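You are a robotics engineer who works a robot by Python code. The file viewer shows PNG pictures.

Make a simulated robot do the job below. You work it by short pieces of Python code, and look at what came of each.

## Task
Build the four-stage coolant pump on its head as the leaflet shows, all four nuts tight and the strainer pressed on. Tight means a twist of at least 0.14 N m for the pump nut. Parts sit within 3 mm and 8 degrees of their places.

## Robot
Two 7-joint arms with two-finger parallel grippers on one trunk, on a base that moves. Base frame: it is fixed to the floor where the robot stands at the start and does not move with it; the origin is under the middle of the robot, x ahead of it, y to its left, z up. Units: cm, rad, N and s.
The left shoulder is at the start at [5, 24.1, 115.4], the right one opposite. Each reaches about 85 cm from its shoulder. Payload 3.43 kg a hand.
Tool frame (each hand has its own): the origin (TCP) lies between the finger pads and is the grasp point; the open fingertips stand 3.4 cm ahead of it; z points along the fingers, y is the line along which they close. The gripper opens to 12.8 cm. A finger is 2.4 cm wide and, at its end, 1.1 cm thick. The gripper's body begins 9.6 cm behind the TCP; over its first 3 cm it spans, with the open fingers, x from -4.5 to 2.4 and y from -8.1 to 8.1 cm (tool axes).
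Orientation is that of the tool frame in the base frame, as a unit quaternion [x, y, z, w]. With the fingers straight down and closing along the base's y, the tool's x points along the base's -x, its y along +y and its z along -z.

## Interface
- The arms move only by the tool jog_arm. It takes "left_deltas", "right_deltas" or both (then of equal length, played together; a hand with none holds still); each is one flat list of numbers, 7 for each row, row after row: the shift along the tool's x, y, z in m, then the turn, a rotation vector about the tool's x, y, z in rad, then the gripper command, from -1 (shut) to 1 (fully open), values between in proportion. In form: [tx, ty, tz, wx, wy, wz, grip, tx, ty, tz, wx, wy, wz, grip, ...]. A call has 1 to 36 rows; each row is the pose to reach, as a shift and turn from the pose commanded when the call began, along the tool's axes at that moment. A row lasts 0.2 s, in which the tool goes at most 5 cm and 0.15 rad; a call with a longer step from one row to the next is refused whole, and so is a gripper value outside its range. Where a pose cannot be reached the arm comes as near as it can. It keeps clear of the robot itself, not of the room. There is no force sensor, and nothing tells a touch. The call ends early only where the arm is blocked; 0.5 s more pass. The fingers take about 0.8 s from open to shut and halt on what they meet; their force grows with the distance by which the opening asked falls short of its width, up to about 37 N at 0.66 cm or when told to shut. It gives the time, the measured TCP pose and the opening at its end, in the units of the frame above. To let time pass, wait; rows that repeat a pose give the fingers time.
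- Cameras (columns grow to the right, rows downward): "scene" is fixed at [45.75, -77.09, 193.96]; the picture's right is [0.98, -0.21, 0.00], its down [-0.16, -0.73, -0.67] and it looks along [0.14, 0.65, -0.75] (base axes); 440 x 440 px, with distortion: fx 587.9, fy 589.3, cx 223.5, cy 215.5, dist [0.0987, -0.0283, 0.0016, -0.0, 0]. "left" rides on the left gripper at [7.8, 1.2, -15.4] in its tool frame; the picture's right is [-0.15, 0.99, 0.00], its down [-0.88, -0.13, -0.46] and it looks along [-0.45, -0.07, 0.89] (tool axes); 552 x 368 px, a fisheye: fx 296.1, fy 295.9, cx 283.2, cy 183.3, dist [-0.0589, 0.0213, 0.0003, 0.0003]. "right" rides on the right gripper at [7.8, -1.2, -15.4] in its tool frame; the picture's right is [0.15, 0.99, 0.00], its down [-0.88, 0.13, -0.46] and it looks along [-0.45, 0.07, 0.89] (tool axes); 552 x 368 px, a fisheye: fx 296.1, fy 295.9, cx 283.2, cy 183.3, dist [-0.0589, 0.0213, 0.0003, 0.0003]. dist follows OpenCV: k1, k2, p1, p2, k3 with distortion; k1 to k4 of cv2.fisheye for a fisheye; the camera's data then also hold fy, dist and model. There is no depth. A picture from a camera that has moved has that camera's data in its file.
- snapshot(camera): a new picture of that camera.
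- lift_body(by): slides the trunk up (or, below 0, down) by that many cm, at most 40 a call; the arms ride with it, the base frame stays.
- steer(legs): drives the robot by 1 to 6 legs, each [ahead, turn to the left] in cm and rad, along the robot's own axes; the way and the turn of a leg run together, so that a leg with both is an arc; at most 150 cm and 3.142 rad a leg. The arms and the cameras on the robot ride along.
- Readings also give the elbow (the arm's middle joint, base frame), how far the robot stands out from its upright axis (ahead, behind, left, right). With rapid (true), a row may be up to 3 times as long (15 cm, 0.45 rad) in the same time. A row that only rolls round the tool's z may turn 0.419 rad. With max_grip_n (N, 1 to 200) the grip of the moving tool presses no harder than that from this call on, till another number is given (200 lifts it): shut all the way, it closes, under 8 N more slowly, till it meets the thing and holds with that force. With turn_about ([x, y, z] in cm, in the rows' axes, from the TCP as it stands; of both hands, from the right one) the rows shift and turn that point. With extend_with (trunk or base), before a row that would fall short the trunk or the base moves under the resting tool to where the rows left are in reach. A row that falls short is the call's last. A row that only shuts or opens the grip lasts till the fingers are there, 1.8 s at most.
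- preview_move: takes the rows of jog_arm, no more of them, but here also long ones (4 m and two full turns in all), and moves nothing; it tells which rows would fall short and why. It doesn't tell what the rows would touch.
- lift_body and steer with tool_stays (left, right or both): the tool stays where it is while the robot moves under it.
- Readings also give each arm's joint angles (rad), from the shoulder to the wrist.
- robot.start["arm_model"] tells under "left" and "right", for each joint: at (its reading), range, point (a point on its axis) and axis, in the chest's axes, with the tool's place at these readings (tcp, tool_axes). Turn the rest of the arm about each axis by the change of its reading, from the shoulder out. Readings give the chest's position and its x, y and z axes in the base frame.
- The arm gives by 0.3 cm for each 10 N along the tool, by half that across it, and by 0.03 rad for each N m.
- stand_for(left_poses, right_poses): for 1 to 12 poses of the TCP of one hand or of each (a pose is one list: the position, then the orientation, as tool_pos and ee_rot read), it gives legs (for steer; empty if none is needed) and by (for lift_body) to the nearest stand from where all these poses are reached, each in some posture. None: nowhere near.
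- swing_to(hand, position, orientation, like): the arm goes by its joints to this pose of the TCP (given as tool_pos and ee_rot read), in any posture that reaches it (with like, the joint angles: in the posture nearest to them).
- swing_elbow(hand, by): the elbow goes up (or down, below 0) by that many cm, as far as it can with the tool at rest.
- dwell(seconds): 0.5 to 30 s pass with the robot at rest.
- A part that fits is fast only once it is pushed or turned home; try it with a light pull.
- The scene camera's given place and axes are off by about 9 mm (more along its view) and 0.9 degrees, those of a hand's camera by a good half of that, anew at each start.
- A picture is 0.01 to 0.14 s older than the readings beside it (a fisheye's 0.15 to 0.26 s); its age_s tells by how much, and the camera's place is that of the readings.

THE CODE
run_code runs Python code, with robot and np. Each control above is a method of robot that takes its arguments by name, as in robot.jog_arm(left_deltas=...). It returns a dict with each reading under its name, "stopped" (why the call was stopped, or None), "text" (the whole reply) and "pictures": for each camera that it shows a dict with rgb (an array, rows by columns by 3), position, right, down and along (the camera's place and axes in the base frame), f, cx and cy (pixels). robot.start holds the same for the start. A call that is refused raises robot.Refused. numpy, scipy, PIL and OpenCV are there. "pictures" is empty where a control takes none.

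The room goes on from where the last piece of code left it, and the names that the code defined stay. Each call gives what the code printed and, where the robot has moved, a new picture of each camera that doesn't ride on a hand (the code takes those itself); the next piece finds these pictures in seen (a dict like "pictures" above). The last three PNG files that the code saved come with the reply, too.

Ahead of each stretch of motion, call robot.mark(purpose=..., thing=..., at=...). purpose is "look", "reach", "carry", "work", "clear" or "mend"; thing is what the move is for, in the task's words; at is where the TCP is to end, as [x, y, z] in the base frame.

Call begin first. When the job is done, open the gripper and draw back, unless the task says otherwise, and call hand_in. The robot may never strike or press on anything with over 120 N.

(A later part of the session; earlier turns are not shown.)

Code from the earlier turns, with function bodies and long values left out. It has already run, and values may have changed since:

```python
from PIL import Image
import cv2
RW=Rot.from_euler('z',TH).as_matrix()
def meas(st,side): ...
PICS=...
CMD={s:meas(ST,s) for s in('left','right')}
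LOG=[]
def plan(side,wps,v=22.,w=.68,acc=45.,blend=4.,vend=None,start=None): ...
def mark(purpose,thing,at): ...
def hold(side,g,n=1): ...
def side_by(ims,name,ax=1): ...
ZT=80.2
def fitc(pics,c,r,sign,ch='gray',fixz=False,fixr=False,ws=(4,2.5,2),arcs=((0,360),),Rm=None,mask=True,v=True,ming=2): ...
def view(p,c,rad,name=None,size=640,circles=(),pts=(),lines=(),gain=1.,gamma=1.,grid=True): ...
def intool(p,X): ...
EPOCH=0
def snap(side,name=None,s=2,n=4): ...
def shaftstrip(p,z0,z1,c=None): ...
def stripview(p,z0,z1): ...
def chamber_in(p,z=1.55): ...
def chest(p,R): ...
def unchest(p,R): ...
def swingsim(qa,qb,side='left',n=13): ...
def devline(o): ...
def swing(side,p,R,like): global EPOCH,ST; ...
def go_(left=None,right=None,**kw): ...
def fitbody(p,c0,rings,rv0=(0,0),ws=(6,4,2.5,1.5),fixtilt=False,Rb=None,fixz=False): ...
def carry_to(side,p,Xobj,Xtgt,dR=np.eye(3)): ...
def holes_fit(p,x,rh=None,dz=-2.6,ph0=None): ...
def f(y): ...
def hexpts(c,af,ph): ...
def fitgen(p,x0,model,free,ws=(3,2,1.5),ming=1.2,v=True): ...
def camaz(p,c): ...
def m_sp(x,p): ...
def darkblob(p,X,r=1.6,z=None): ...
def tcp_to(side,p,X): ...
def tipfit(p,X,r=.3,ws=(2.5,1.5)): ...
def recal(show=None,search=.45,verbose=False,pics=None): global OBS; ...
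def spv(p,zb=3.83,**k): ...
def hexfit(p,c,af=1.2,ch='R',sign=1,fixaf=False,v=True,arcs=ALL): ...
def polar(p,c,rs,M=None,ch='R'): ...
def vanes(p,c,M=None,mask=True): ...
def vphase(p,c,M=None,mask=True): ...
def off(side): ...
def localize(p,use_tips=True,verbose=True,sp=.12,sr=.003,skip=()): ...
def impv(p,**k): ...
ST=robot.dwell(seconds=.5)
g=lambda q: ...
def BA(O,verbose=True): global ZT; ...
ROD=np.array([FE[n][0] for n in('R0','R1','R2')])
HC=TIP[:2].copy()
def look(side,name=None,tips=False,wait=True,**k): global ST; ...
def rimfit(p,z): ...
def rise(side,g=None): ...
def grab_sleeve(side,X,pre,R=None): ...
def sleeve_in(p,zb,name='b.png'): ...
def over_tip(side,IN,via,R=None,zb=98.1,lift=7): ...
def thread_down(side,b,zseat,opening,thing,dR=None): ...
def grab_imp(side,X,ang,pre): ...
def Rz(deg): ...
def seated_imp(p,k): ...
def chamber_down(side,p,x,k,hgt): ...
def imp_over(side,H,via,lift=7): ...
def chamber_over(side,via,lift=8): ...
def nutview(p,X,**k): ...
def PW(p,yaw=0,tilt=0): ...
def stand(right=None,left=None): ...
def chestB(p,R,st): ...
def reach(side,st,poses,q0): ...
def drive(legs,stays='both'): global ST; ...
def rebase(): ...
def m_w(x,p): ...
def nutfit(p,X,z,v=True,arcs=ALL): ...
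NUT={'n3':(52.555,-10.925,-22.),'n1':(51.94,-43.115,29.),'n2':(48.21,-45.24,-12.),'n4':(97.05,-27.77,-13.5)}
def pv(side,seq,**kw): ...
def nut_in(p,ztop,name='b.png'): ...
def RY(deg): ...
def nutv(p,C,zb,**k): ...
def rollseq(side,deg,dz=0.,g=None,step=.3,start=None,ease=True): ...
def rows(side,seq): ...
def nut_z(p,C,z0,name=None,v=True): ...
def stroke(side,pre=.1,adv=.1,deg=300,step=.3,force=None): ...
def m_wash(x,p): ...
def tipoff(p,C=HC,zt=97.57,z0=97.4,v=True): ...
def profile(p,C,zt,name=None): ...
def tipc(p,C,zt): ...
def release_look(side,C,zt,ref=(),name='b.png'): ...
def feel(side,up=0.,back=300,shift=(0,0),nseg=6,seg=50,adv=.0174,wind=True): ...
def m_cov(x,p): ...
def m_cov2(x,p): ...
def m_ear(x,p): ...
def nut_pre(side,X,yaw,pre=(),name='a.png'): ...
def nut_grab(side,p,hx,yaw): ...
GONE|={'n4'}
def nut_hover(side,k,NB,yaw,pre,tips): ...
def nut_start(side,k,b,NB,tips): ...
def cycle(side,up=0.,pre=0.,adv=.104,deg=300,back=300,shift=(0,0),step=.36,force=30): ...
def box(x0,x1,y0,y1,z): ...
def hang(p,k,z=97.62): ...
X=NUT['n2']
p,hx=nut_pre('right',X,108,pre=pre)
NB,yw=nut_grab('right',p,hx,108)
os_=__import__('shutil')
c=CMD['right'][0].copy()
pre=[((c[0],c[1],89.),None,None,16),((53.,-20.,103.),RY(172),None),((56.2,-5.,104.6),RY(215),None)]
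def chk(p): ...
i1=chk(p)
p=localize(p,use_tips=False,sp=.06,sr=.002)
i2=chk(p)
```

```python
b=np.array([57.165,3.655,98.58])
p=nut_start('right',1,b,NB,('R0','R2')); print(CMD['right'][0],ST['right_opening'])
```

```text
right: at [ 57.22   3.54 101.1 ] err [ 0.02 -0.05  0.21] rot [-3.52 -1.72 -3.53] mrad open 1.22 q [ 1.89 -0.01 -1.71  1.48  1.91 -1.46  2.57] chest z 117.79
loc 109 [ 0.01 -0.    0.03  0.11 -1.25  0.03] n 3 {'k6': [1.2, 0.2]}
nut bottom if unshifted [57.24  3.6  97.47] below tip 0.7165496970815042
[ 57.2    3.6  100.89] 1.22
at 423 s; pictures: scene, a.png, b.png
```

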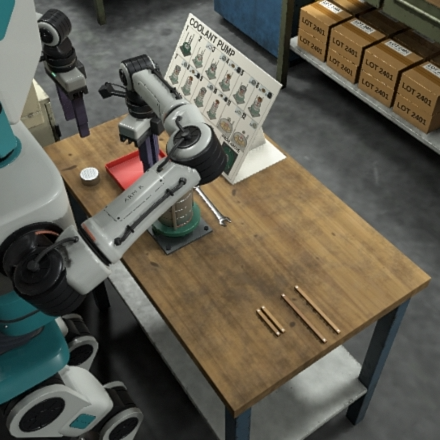

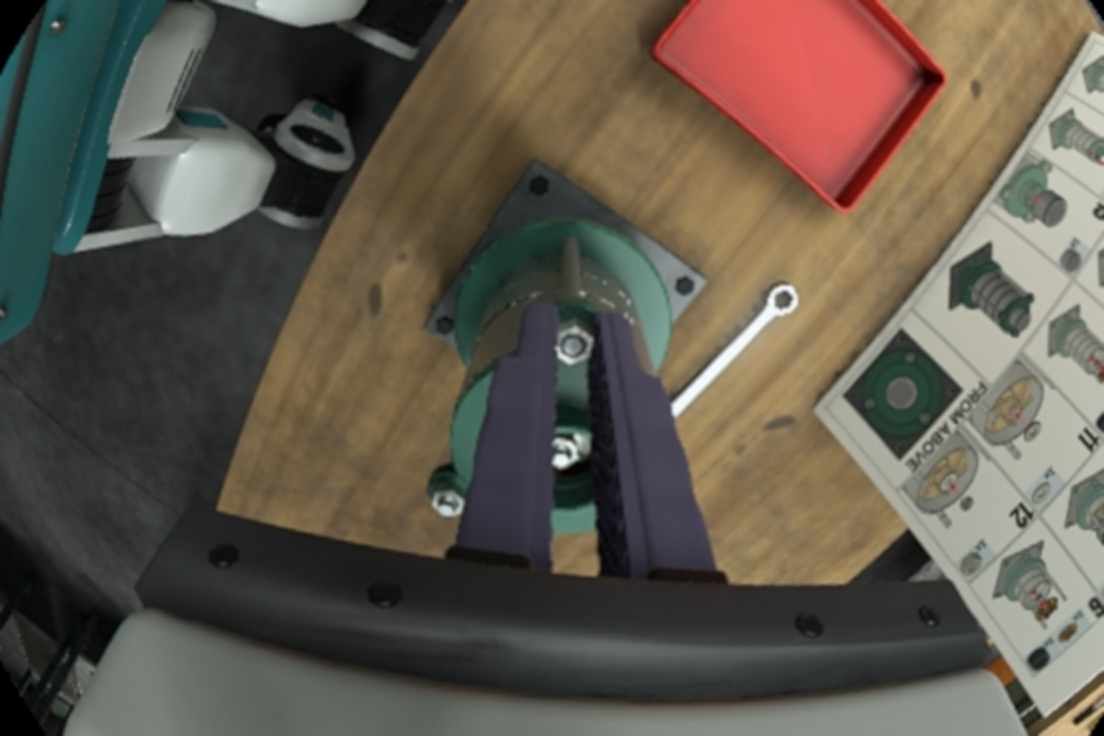

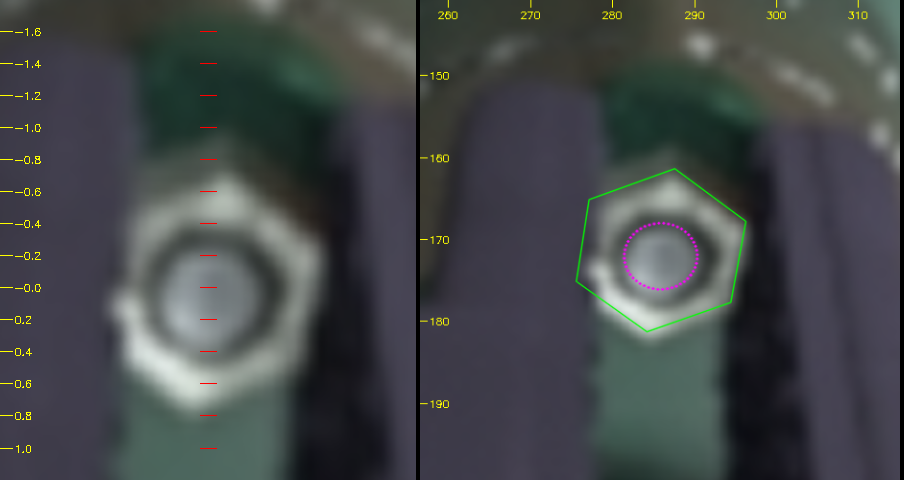

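```python
cycle('right',up=.05,pre=.01)
assert 1.15<ST['right_opening']<1.29
cycle('right',up=.03); assert 1.15<ST['right_opening']<1.29
cycle('right',up=.04)
p=look('right','a.png',tips=('R0','R2')); print(p['T'][0],ST['right_opening'],CMD['right'][0])
side_by([profile(p,ROD[1][:2],ROD[1][2]),cv2.resize(nutv(p,ROD[1][:2],97.15,zt=ROD[1][2]),(480,480))],'b.png')
```

```text
right: at [ 57.14   3.62 100.92] err [-0.06  0.02  0.09] rot [ 0.96 -1.27 -2.45] mrad open 1.22 q [ 1.88 -0.01 -1.71  1.49  1.89 -1.47  2.58] chest z 117.78
right: at [ 57.18   3.59 100.79] err [-0.02 -0.01  0.04] rot [ 2.1  -3.11 -5.22] mrad open 1.22 q [ 1.87 -0.   -1.7   1.49  1.88 -1.47  2.58] chest z 117.72
right: at [ 57.13   3.65 100.64] err [-0.07  0.05 -0.05] rot [ 6.37 -0.76 -2.08] mrad open 1.22 q [ 1.85  0.   -1.68  1.5   1.86 -1.48  2.59] chest z 117.73
loc 110 [ 0.01 -0.01 -0.   -0.05 -0.34 -0.16] n 2 {}
[ 57.19   3.63 100.69] 1.22 [ 57.2    3.6  100.69]
at 448 s; pictures: scene, a.png, b.png
```

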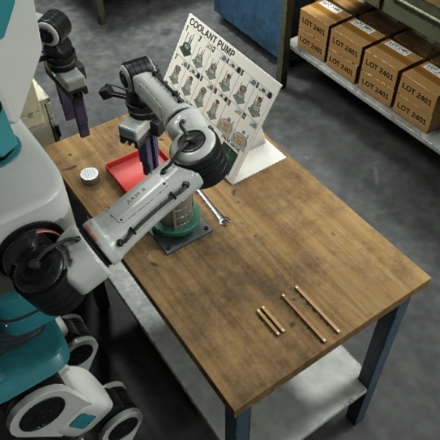

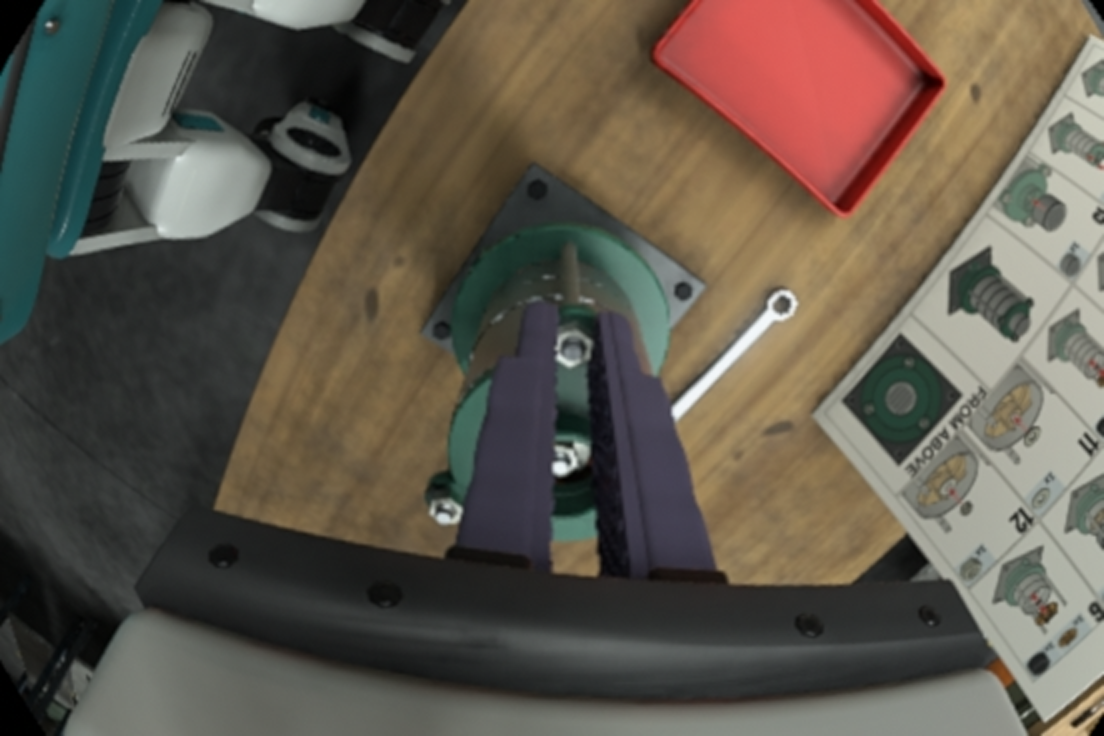

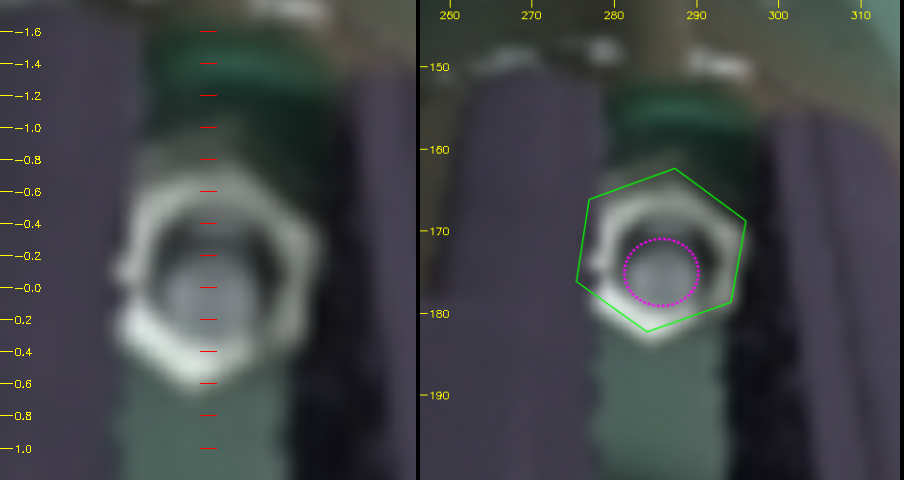

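```python
for i in range(2):
    go_(right=hold('right',2.0),quiet=True)
    r=feel('right',up=.05 if i==0 else .07); print(r, CMD['right'][0])
    if r: break
p=look('right','a.png',tips=('R0','R2')); print(p['T'][0],ST['right_opening'],hang(p,1))
side_by([profile(p,ROD[1][:2],ROD[1][2]),cv2.resize(nutv(p,ROD[1][:2],97.0,zt=ROD[1][2]),(480,480))],'b.png')
```

```text
base 1.21
50 open 1.21 lag -3.7 err [ 0.04 -0.04  0.06]
100 open 1.21 lag -7.3 err [ 0.02 -0.06  0.07]
150 open 1.21 lag -5.3 err [-0.06 -0.07  0.01]
200 open 1.21 lag 0.4 err [-0.08 -0.05  0.05]
250 open 1.21 lag 3.9 err [-0.12 -0.01  0.06]
300 open 1.22 lag 3.4 err [-0.01  0.08 -0.  ]
None [ 57.2    3.6  100.63]
base 1.2
50 open 1.36 lag -1.2 err [ 0.02 -0.05  0.  ]
50 [ 57.2    3.6  100.69]
loc 111 [ 0.03 -0.03  0.11  2.04  0.59  0.24] n 7 {'R0': [-2.4, -1.2], 'R2': [0.2, 0.3]}
[ 57.25   3.55 100.81] 1.36 [ 57.17   3.53  97.62   1.23 -27.77]
at 465 s; pictures: scene, a.png, b.png
```

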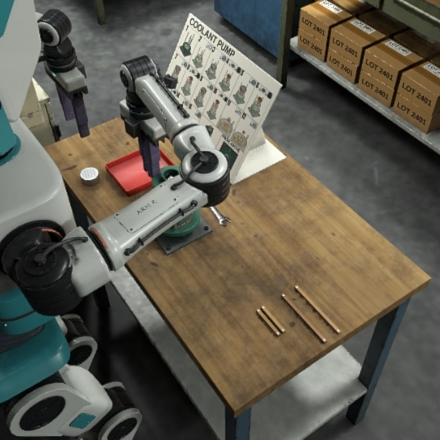

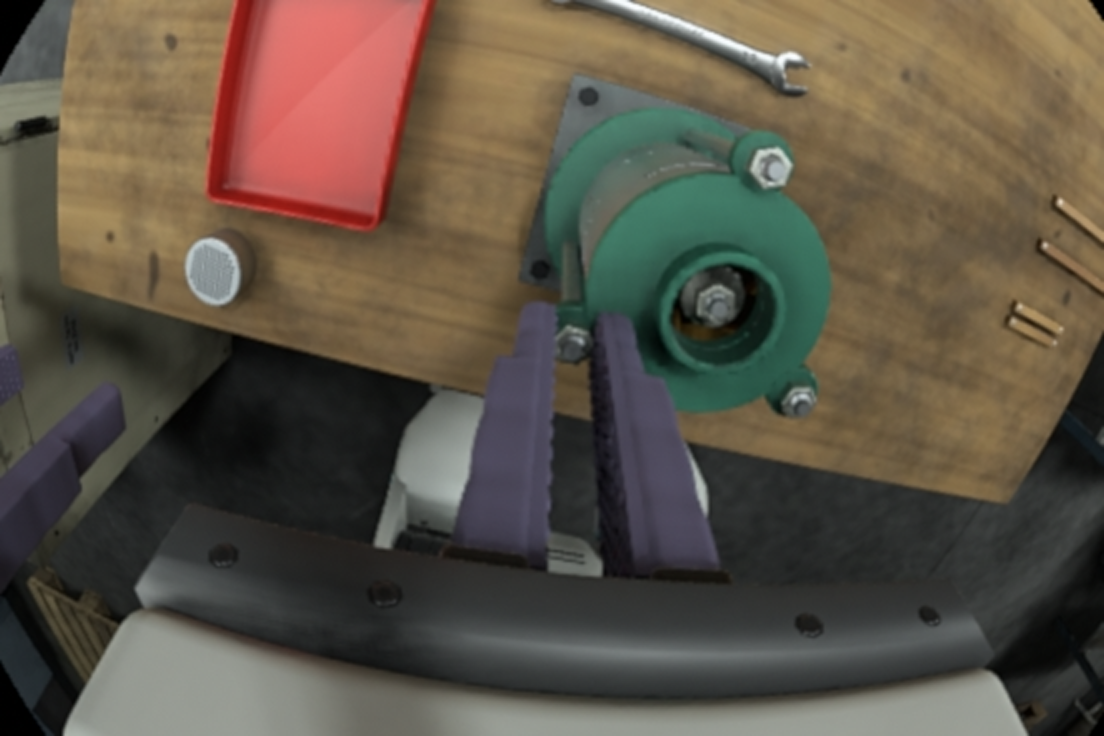

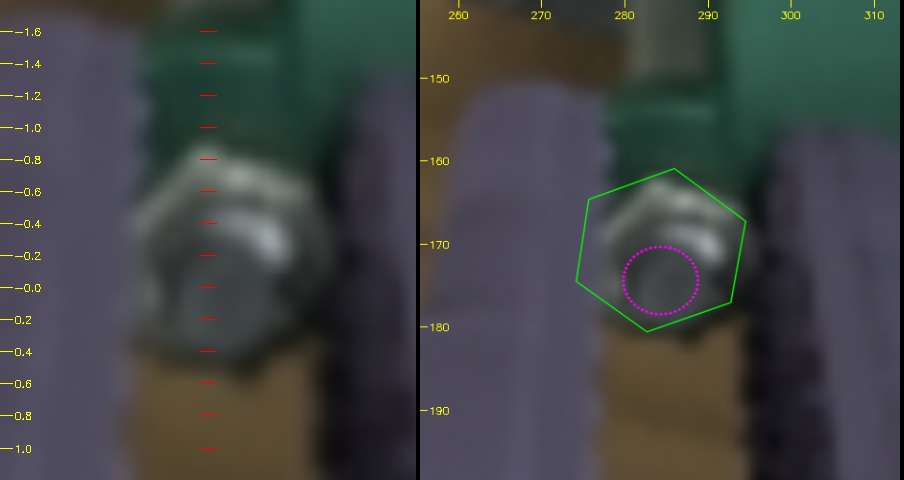

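```python
p=localize(p,use_tips=False,sp=.06,sr=.002)
ims=[]
for q in (PICS[99],PICS[108],PICS[111]):
    for k in (0,2):
        if (q['id'],k) in((99,2),(108,2)): continue
        h_=hang(q,k); tc=tipc(q,ROD[k][:2],ROD[k][2]); e=np.array(ROD[k][:2])-q['position'][:2]; D=np.linalg.norm(e); H=q['position'][2]-97.62
        dz=((h_[:2]-tc)@e/D)*H/D
        print(q['id'],k,h_,tc,'top z %.2f'%(97.62+dz),'D %.1f'%D)
        ims.append(view(q,[*ROD[k][:2],97.62],1.4,size=300,lines=[hexpts(h_[:3],h_[3],np.radians(h_[4]))],gamma=1.3))
side_by(ims,'a.png')
ims=[view(PICS[i],[49.8,27.05,81.5],4.5,size=400) for i in (29,35,111)]+[view(PICS[i],[49.8,27.05,81.5],4.5,size=400) for i in (104,96)]
ims.append(view(snap('left'),[49.8,27.05,81.5],4.5,size=400))
Image.fromarray(np.vstack([np.hstack(ims[:3]),np.hstack(ims[3:])])).save('b.png')
```

```text
loc 111 [ 0.   -0.02  0.05  1.58 -0.33  0.22] n 5 {}
99 0 [65.03 -1.01 97.62  1.29 -4.44] [64.99 -0.98] top z 97.84 D 4.1
108 0 [65.02 -1.11 97.62  1.31 -2.74] [65.08 -1.09] top z 97.63 D 12.9
111 0 [64.94 -1.1  97.62  1.33 -2.45] [64.94 -0.94] top z 98.05 D 6.8
111 2 [ 57.02  -5.49  97.62   1.3  -13.86] [57.13 -5.33] top z 97.87 D 13.9
at 465 s; pictures: a.png, b.png
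```

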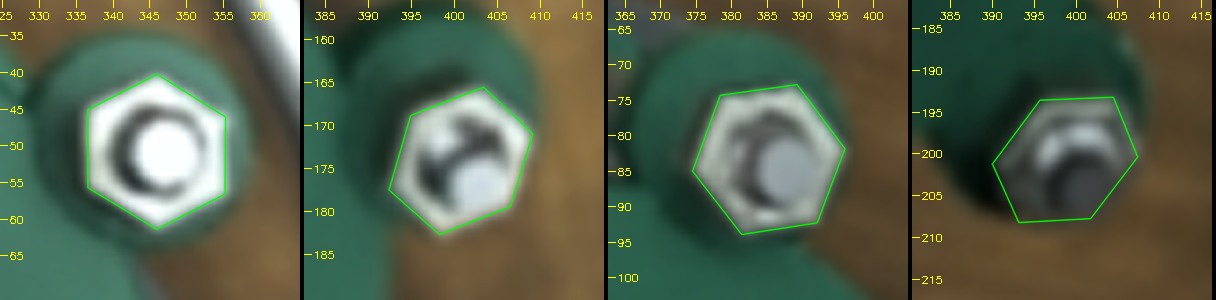

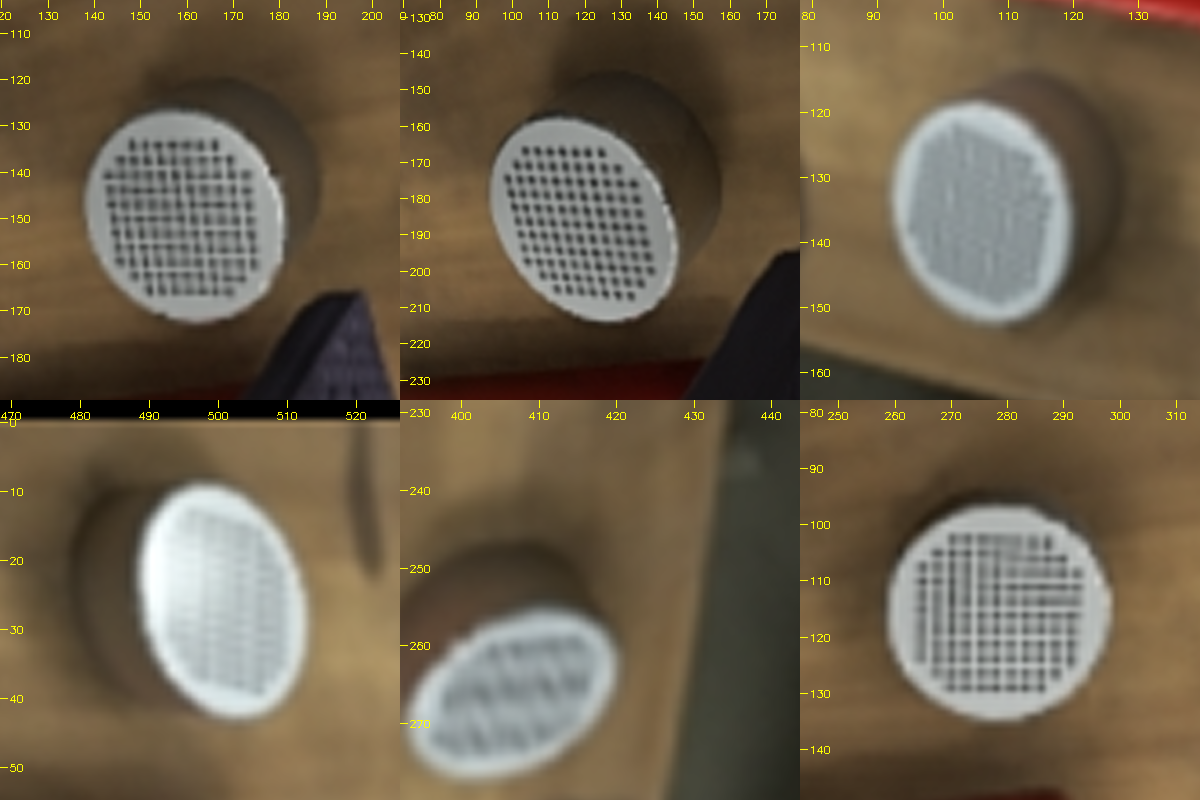

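```python
ims=[]
for i in (99,100,101,102,104,105,108,111):
    q=PICS[i]; out=[i]
    for C,z in ((ROD[0][:2],97.66),(HC,97.1)):
        try:
            h_=hexfit(q,[*C,z],af=1.3,ch='blue',sign=-1,v=False); out.append(np.round(h_[[0,1,3,4]],2).tolist())
        except Exception as e: out.append(None)
    print(out)
    ims.append(view(q,[*HC,97.1],1.4,size=260,lines=[hexpts(h_[:3],h_[3],np.radians(h_[4]))],gamma=1.3))
Image.fromarray(np.vstack([np.hstack(ims[:4]),np.hstack(ims[4:])])).save('a.png')
pl=PICS[-1]; pl=localize(pl,use_tips=False,sp=.06,sr=.002); print(pl['id'])
S=fitc([PICS[29],PICS[35],PICS[111],PICS[104],pl],[49.8,27.05,82.4],2.4,-1,'blue',mask=False,ws=(5,3,2))
S2=fitc([PICS[29],PICS[35],pl],S[:3],S[3],-1,'blue',mask=False,ws=(3,2))
ims=[view(PICS[i],[49.8,27.05,81.5],4.5,size=400,circles=[S,[S[0],S[1],ZT,S[3]]],gain=1.4) for i in (29,35,111,104,96,pl['id'])]
Image.fromarray(np.vstack([np.hstack(ims[:3]),np.hstack(ims[3:])])).save('b.png')
```

```text
[99, [65.02, -1.0, 1.29, -4.36], [59.79, -0.94, 1.31, 15.04]]
[100, [64.96, -0.96, 1.32, -5.94], [59.76, -0.92, 1.28, 14.21]]
[101, [65.02, -0.98, 1.33, -4.96], [59.78, -0.93, 1.29, 14.97]]
[102, [65.03, -0.99, 1.32, -2.4], [59.79, -0.93, 1.3, 13.16]]
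[104, [64.97, -0.97, 1.34, -8.23], [59.77, -0.9, 1.34, 15.75]]
[105, [64.97, -0.96, 1.33, -6.09], [59.76, -0.9, 1.33, 14.41]]
[108, [65.01, -1.08, 1.31, -2.64], [59.83, -1.0, 1.27, 14.11]]
[111, [64.94, -1.09, 1.32, -2.6], [59.71, -1.01, 1.37, 16.83]]
loc 112 [-0.    0.    0.03 -0.6  -0.13 -0.82] n 3 {}
112
circle [49.862, 26.99, 82.48, 2.437] n [90, 90, 90, 90, 90] med 0.2
circle [49.874, 26.989, 82.475, 2.434] n [90, 90, 90] med 0.11
at 465 s; pictures: a.png, b.png
```

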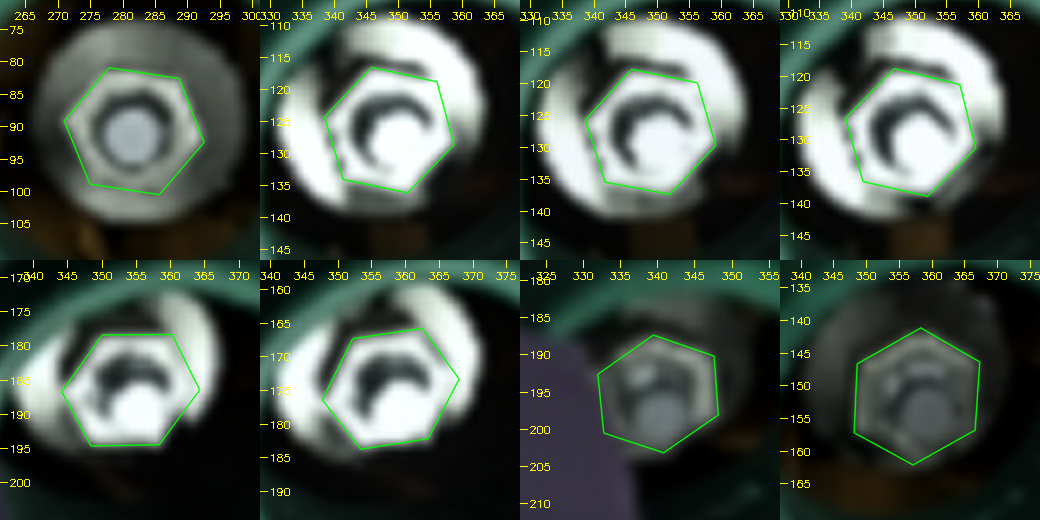

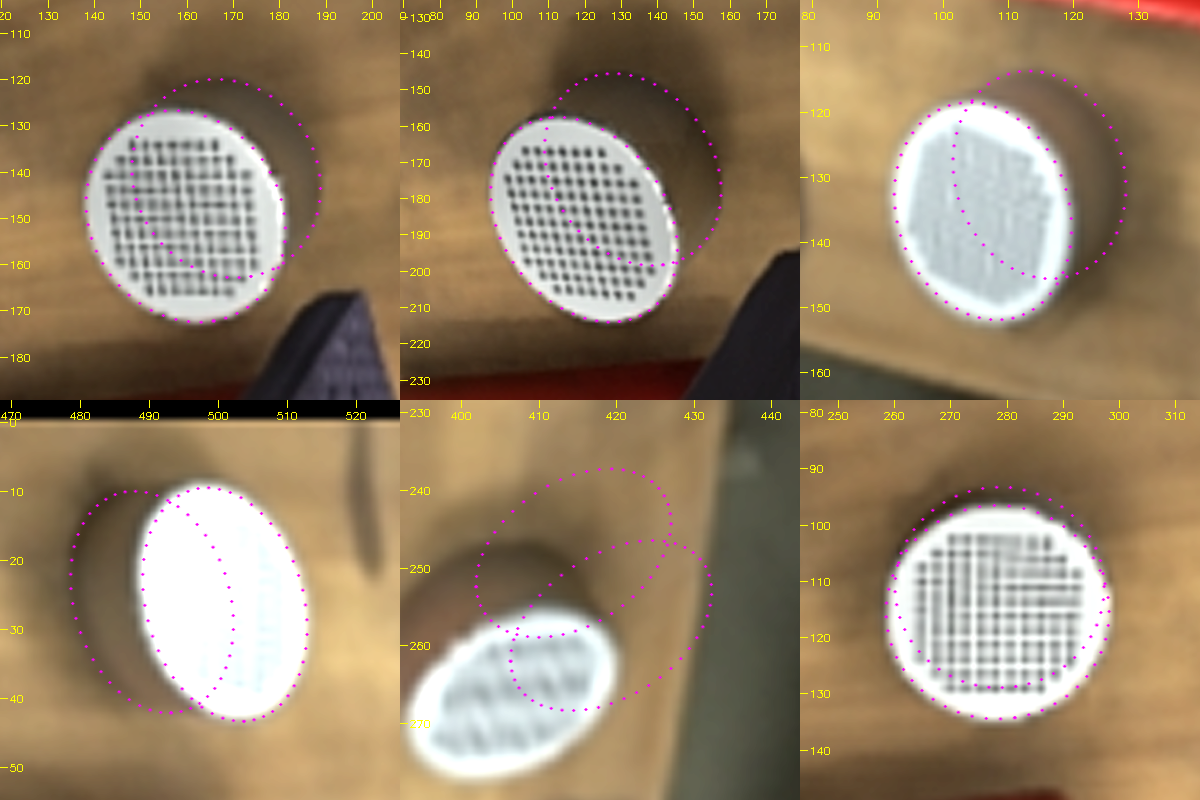

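```python
c=CMD['right'][0].copy()
mark('clear','a tie-rod nut',c+[0,0,2.5])
go_(right=hold('right',2.1),quiet=True)
tg=np.array([*ROD[0][:2],100.68])-off('right')
mark('reach','the first tie-rod nut',tg)
go_(right=plan('right',[((c[0],c[1],103.4),None,None,12),((tg[0],tg[1],103.4),RY(175.5),2.3),((tg[0],tg[1],102.),None,None,10),(tg,None,None,5)],blend=1.2))
mark('work','the first tie-rod nut',tg)
go_(right=hold('right',0),max_grip_n=200)
p=look('right',tips=False,wait=False); o0=ST['right_opening']; a0=hang(p,0,97.66); i0=nutv(p,ROD[0][:2],97.04,zt=ROD[0][2],size=480)
go_(right=rollseq('right',-20,0,g=0,step=.18,ease=False))
p=look('right','a.png',tips=False); print(o0,ST['right_opening'],a0,hang(p,0,97.66))
side_by([i0,nutv(p,ROD[0][:2],97.04,zt=ROD[0][2],size=480)],'b.png')
```

```text
right: at [ 64.99  -0.92 100.69] err [0.02 0.06 0.03] rot [ 0.21 -0.15 -3.91] mrad open 2.3 q [ 1.67  0.08 -1.49  1.3   1.64 -1.68 -1.83] chest z 117.88
right: at [ 64.96  -0.92 100.69] err [-0.02  0.07  0.03] rot [-0.81  0.07 -0.77] mrad open 1.24 q [ 1.67  0.07 -1.49  1.3   1.64 -1.68 -1.83] chest z 117.88
loc 113 [ 0.01 -0.04 -0.   -0.92 -0.13 -0.89] n 4 {}
right: at [ 65.06  -0.96 100.69] err [0.09 0.03 0.03] rot [-1.93 -0.85  4.47] mrad open 1.36 q [ 1.66  0.08 -1.49  1.3   1.64 -1.68 -1.49] chest z 117.88
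loc 114 [-0.01 -0.06 -0.01 -1.1   0.44  0.08] n 5 {}
1.24 1.36 [64.93 -1.03 97.66  1.29 -4.38] [64.91 -1.01 97.66  1.3  -2.12]
at 469 s; pictures: scene, a.png, b.png
```

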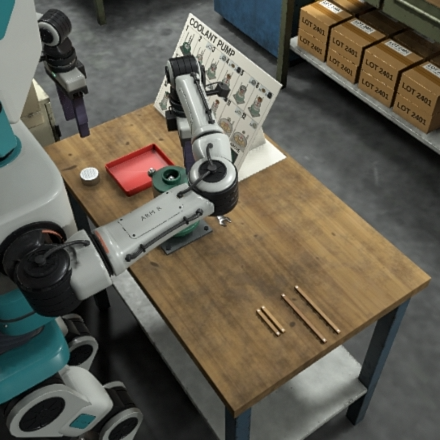

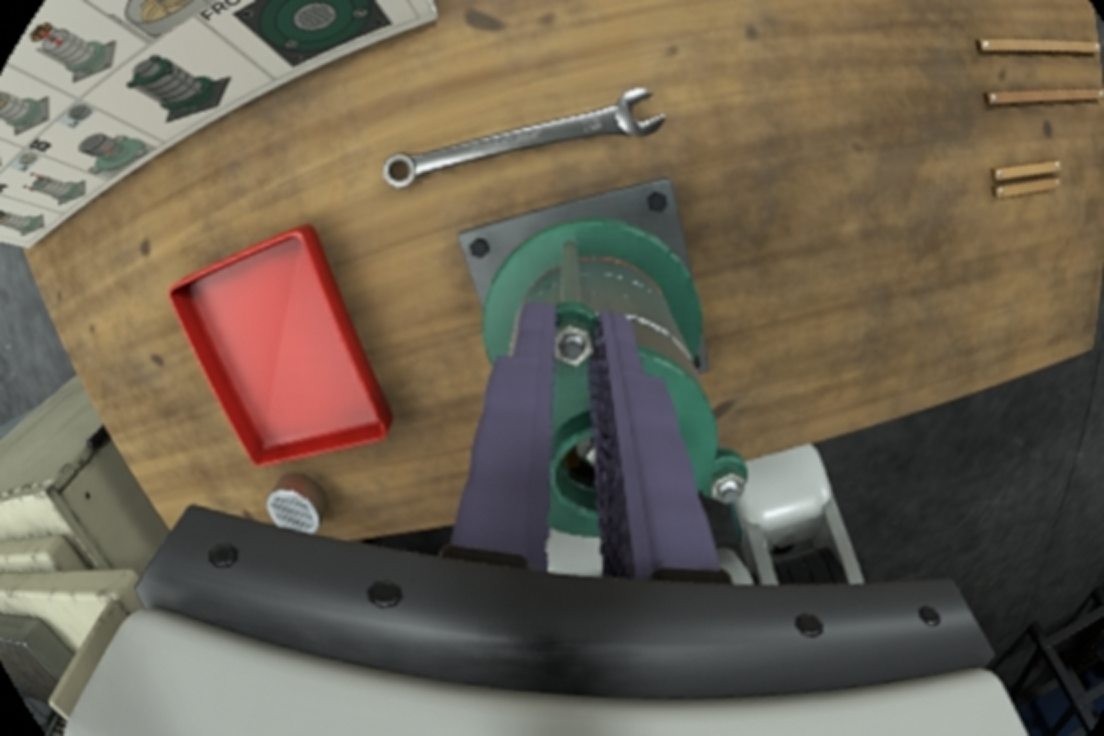

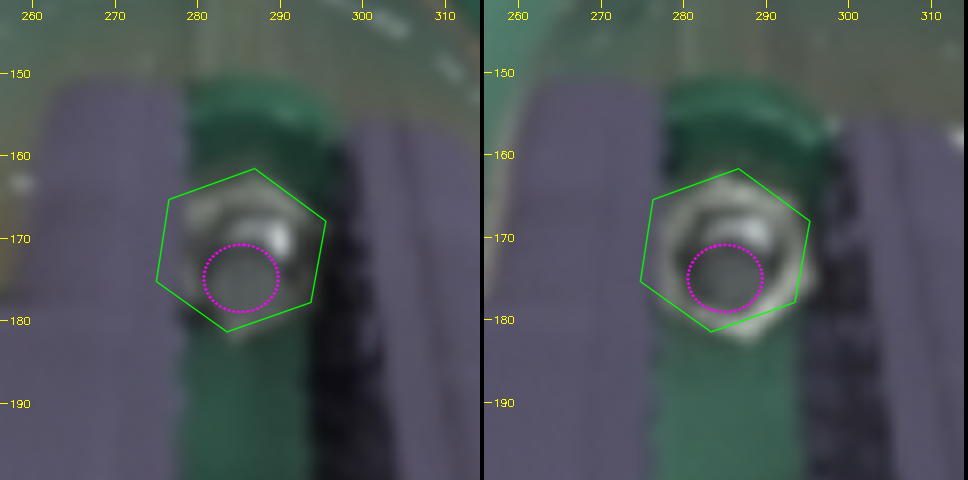

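```python
qs=[PICS[i] for i in (99,100,101,102,104,105,111)]
Sp=fitc(qs,[59.8,-.9,98.45],1.83,1,'gray',mask=True,ws=(3,2,1.5))
ims=[view(q,[*HC,98.],4,size=400,circles=[Sp,[*Sp[:3],2.2],[Sp[0],Sp[1],97.,2.2]],gain=1.3) for q in (PICS[99],PICS[104],PICS[111])]
side_by(ims,'a.png')
a=PICS[110]['rgb'][100:250,440:552]; b_=PICS[104]['rgb'][170:300,370:552]
side_by([cv2.resize(np.rot90(a,2).copy(),None,fx=5,fy=5,interpolation=cv2.INTER_CUBIC),cv2.resize(np.rot90(b_,2).copy(),(1050,750),interpolation=cv2.INTER_CUBIC)],'b.png')
```

```text
circle [59.916, -0.899, 98.419, 1.867] n [87, 90, 90, 90, 38, 43, 55] med 0.32
at 469 s; pictures: a.png, b.png
```

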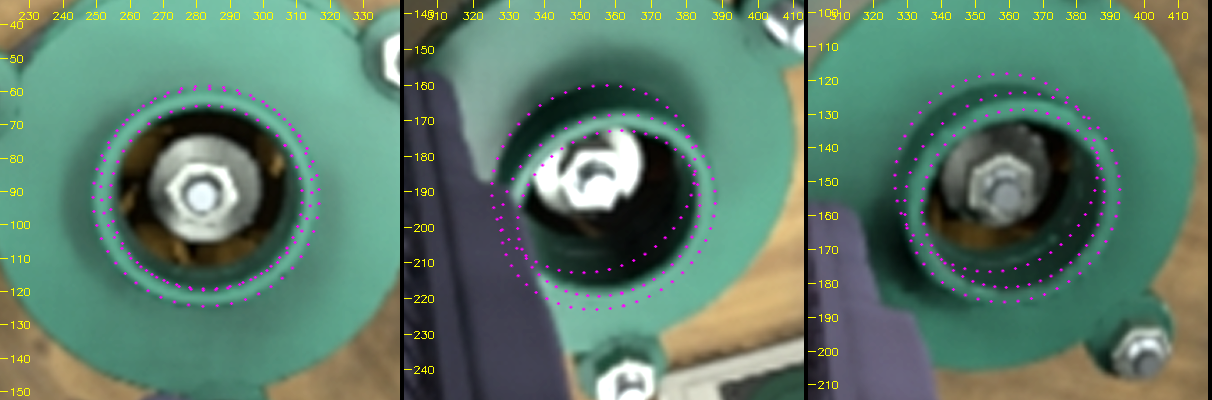

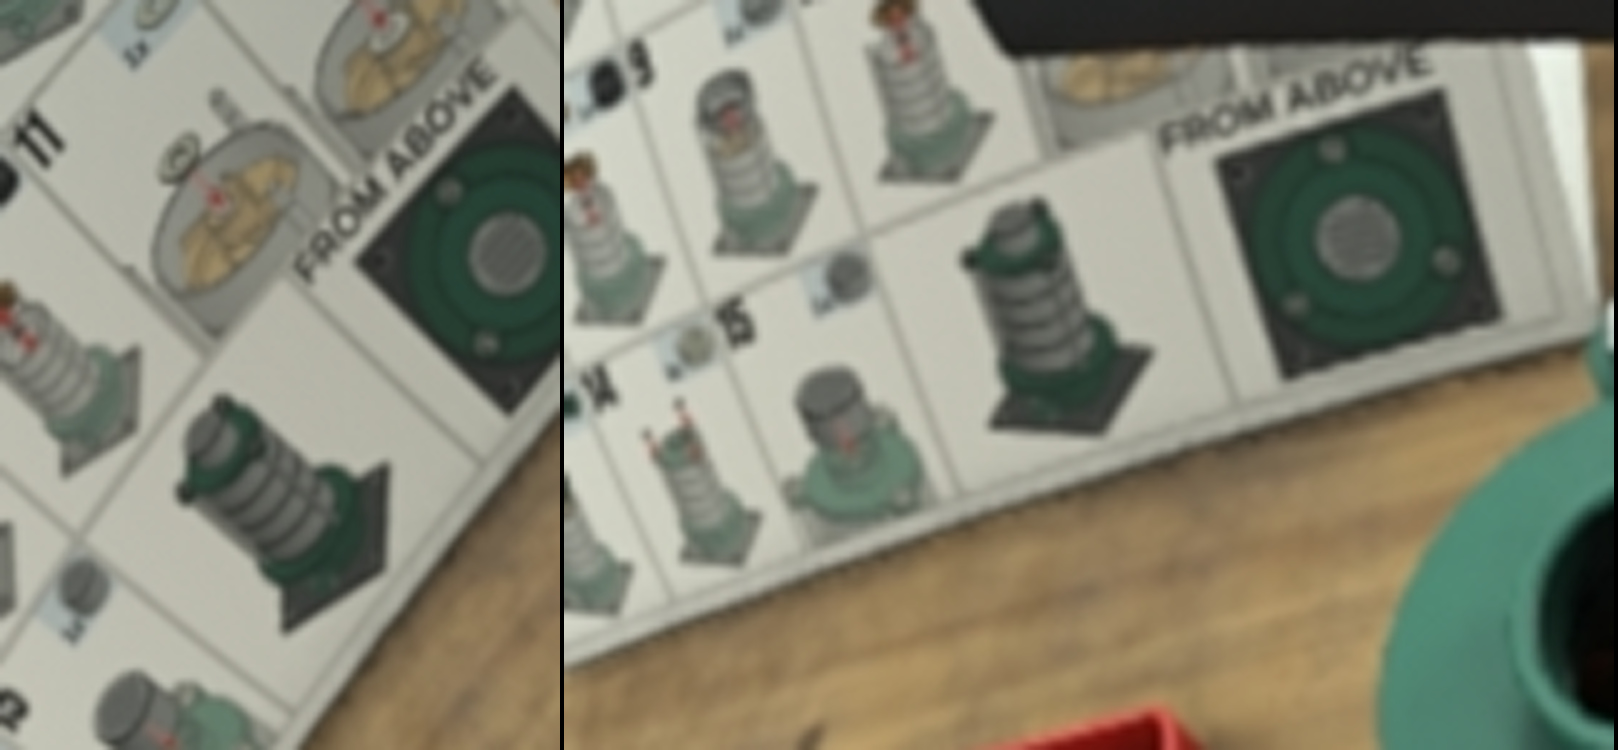

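```python
ims=[view(PICS[i],[*HC,98.3],3,size=560,gain=1.5,gamma=1.2) for i in (99,111)]
side_by(ims,'a.png')
```

```text
at 469 s; pictures: a.png
```

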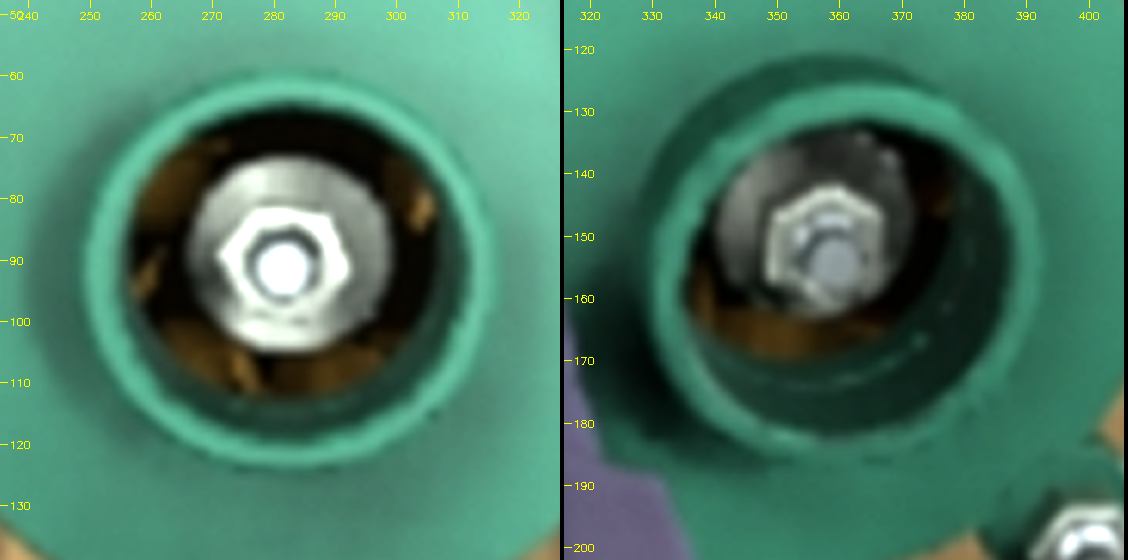

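```python
PICS[111].update(localize(PICS[111],use_tips=False,sp=.06,sr=.002,verbose=False))
for i in (99,100,101,102,104,105,111):
    q=PICS[i]; tc=tipc(q,HC,97.57)
    a=fitc([q],[59.85,-.9,98.42],1.85,1,'gray',fixz=True,ws=(3,2,1.5),v=False)
    b_=fitc([q],[59.85,-.9,98.42],2.18,-1,'gray',fixz=True,ws=(2,1.5),v=False,ming=1)
    c_=fitc([q],[59.8,-.9,97.0],4.6,-1,'green',fixz=True,ws=(4,3,2),v=False,ming=3)
    print(i,'tip',tc,'in',a[[0,1,3]],'out',b_[[0,1,3]],'plate',c_[[0,1,3]])
Sp=fitc(qs,[59.85,-.9,98.42],2.18,-1,'gray',ws=(2,1.5),ming=1)
Pl=fitc(qs,[59.8,-.9,97.],c_[3],-1,'green',ws=(3,2),ming=3)
```

```text
99 tip [59.79 -0.9 ] in [59.92 -0.92  1.86] out [59.87 -0.9   2.14] plate [59.81 -0.88  4.6 ]
100 tip [59.73 -0.89] in [59.93 -0.88  1.87] out [59.92 -0.86  2.1 ] plate [59.83 -0.83  4.53]
101 tip [59.75 -0.91] in [59.94 -0.89  1.87] out [59.92 -0.88  2.11] plate [59.85 -0.84  4.55]
102 tip [59.75 -0.9 ] in [59.9  -0.9   1.88] out [59.88 -0.88  2.11] plate [59.84 -0.86  4.56]
104 tip [59.74 -0.91] in [59.82 -0.88  1.82] out [59.85 -0.89  2.14] plate [59.79 -0.86  4.53]
105 tip [59.74 -0.9 ] in [59.84 -0.93  1.87] out [59.87 -0.89  2.15] plate [59.78 -0.84  4.53]
111 tip [59.81 -0.91] in [59.81 -0.95  1.81] out [59.82 -0.95  2.17] plate [59.78 -0.91  4.57]
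circle [59.879, -0.873, 98.474, 2.113] n [90, 88, 87, 89, 40, 49, 68] med 0.26
circle [59.807, -0.879, 97.055, 4.554] n [56, 59, 59, 59, 43, 49, 59] med 0.38
at 469 s; pictures: none, as the robot has not moved
```

```python
print([k for k in ST.keys()])
print('left elbow now',RW.T@np.array(ST['left_elbow']),ST['left_joints'] if 'left_joints' in ST else '')
for sd,c,s in LOG[EPOCH:]:
    m=meas(s,sd)[0]
    if m[2]<88: print(sd,m,'elbow',RW.T@np.array(s[sd+'_elbow']))
print(off('left'))
print(pv('left',plan('left',[((49.87,26.99,84.54),None,6.6),((49.87,26.99,92),None,None),((53,17,106),None,None),((59.83,-.89,106),None,None),((59.83,-.89,100.4),None,None)])))
```

```text
['stopped', 'text', 't', 'left_tool_pos', 'left_ee_rot', 'left_opening', 'left_joint angles', 'left_elbow', 'right_tool_pos', 'right_ee_rot', 'right_opening', 'right_joint angles', 'right_elbow', 'trunk travel left (down, up)', 'robot x, y, heading', 'stands out', 'chest position', 'chest axes', 'pictures']
left elbow now [ 30.42  49.76 121.11] 
right [ 52.55 -10.9   85.38] elbow [ 50.65 -40.29 115.2 ]
right [ 52.46 -10.84  83.37] elbow [ 50.89 -39.87 114.41]
right [ 52.61 -10.93  83.44] elbow [ 50.44 -40.02 114.15]
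right [ 48.14 -45.16  85.34] elbow [ 22.81 -59.2  117.48]
right [ 48.02 -45.26  83.39] elbow [ 23.49 -59.08 117.  ]
right [ 48.01 -45.27  83.39] elbow [ 23.49 -59.08 117.  ]
[0. 0. 0.]
left hand would fall short: row 14, 15, 16, 17 (row 14: the arm would meet the other arm; short by 1.6 cm and 0.0 rad; the last pose is in reach with the trunk moved by -30.0 cm; with extend_with the robot looks for a place from which the rows are in reach)
at 469 s; pictures: scene
```

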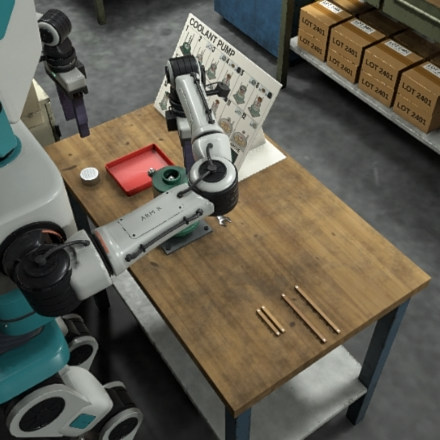

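```python
c=CMD['right'][0].copy()
mark('clear','the first tie-rod nut',(62,-23,103.5))
go_(right=hold('right',2.1)+plan('right',[((c[0],c[1],102.4),None,2.1,14),((c[0],c[1]-1.5,104.5),None,None),((62,-23,103.5),RY(180),5.)],blend=2,start=hold('right',2.1)[0]))
tg=np.array([49.87,26.99,84.54])
mark('reach','the strainer',tg)
go_(left=plan('left',[(tg+[0,0,4],RY(0),6.8),(tg,None,6.6,9)],blend=2),max_grip_n=200)
p=look('left','a.png'); print(p['T'][0],meas(ST,'left')[0],RW.T@np.array(ST['left_elbow']))
s_=fitc([p],[49.87,26.99,82.48],2.435,-1,'blue',fixz=True,mask=True,ws=(4,3,2)); print('in tool',intool(p,s_))
view(p,s_[:3],4.5,'b.png',circles=[s_,[s_[0],s_[1],ZT,s_[3]]],gain=1.3);
```

```text
right: at [ 61.95 -22.95 103.45] err [-0.05  0.05 -0.05] rot [ 4.19 -5.89 -5.36] mrad open 5.26 q [ 1.64  0.76 -1.39  1.81  1.68 -1.78 -2.06] chest z 118.32
left: at [49.76 27.   84.7 ] err [-0.11  0.01  0.16] rot [-3.96  7.78 -1.63] mrad open 6.68 q [ 1.55  1.3  -1.94  2.24  1.33 -1.28  0.96] chest z 118.32
loc 115 [-0.   -0.03  0.03 -0.86 -0.13 -0.21] n 1 {}
[49.77 26.96 84.69] [49.73 26.97 84.72] [ 32.15  49.43 117.42]
circle [49.916, 26.999, 82.48, 2.446] n [90] med 0.15
in tool [-0.16  0.05  2.21]
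at 475 s; pictures: scene, a.png, b.png
```

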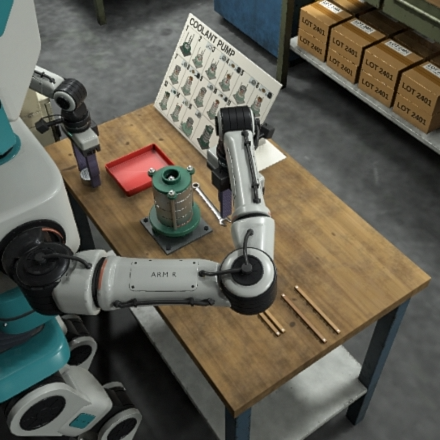

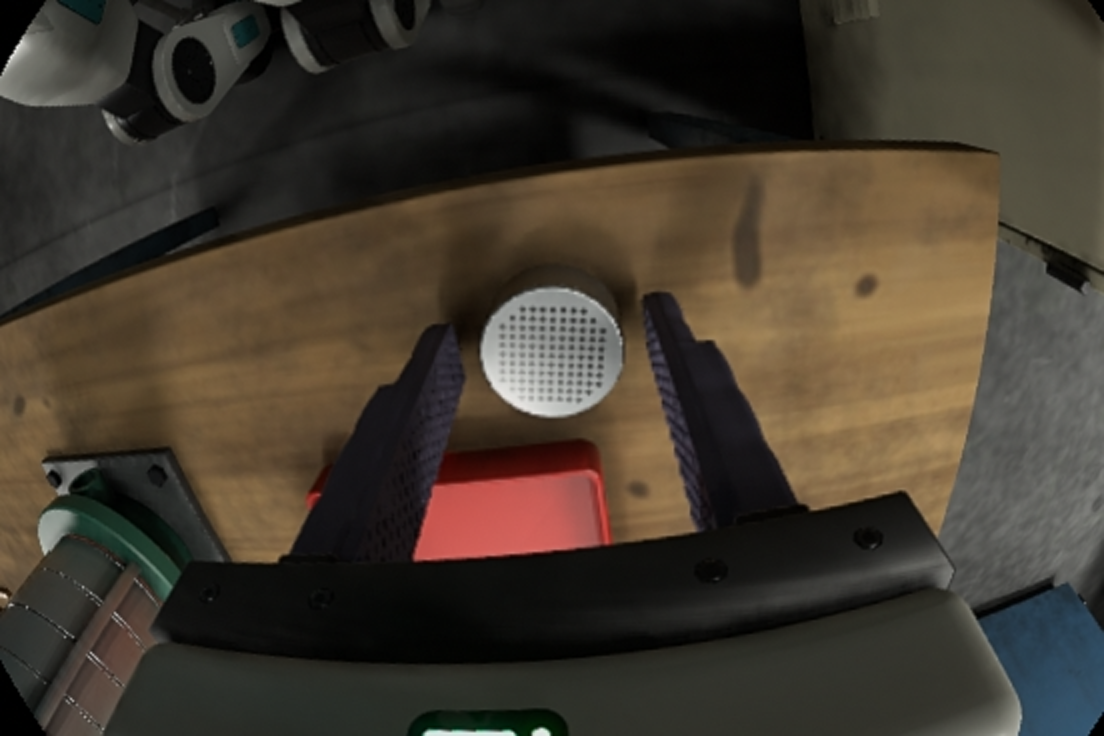

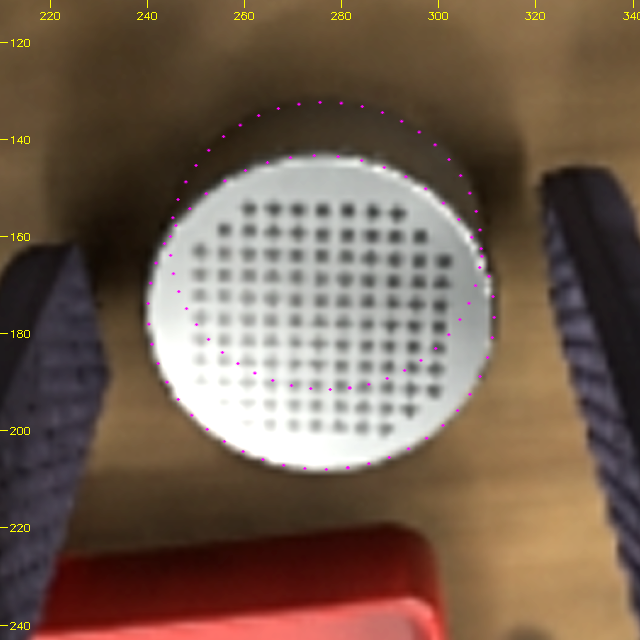

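```python
tg=CMD['left'][0]+[.14,.04,-.13]
go_(left=[(tg,CMD['left'][1],5.6),(tg,CMD['left'][1],5.6),(tg,CMD['left'][1],0.)],max_grip_n=200)
p=look('left','a.png',wait=False); print(p['T'][0],meas(ST,'left')[0])
s_=fitc([p],[49.9,27.,82.48],2.44,-1,'blue',fixz=True,mask=False,ws=(4,3,2)); SI=intool(p,s_); print('in tool',SI); PG=p
view(p,s_[:3],4.5,'b.png',circles=[s_,[s_[0],s_[1],ZT,s_[3]]],gain=1.3);
```

```text
left: at [49.89 27.01 84.48] err [-0.12 -0.02  0.07] rot [-6.27  7.14 -1.94] mrad open 4.88 q [ 1.55  1.3  -1.94  2.23  1.33 -1.27  0.96] chest z 118.32
loc 116 [-0.01 -0.01  0.01 -0.36 -0.03 -0.26] n 1 {}
[49.9  27.01 84.5 ] [49.89 27.01 84.48]
circle [49.9, 27.005, 82.48, 2.437] n [90] med 0.2
in tool [-0.01  0.01  2.02]
at 476 s; pictures: scene, a.png, b.png
```

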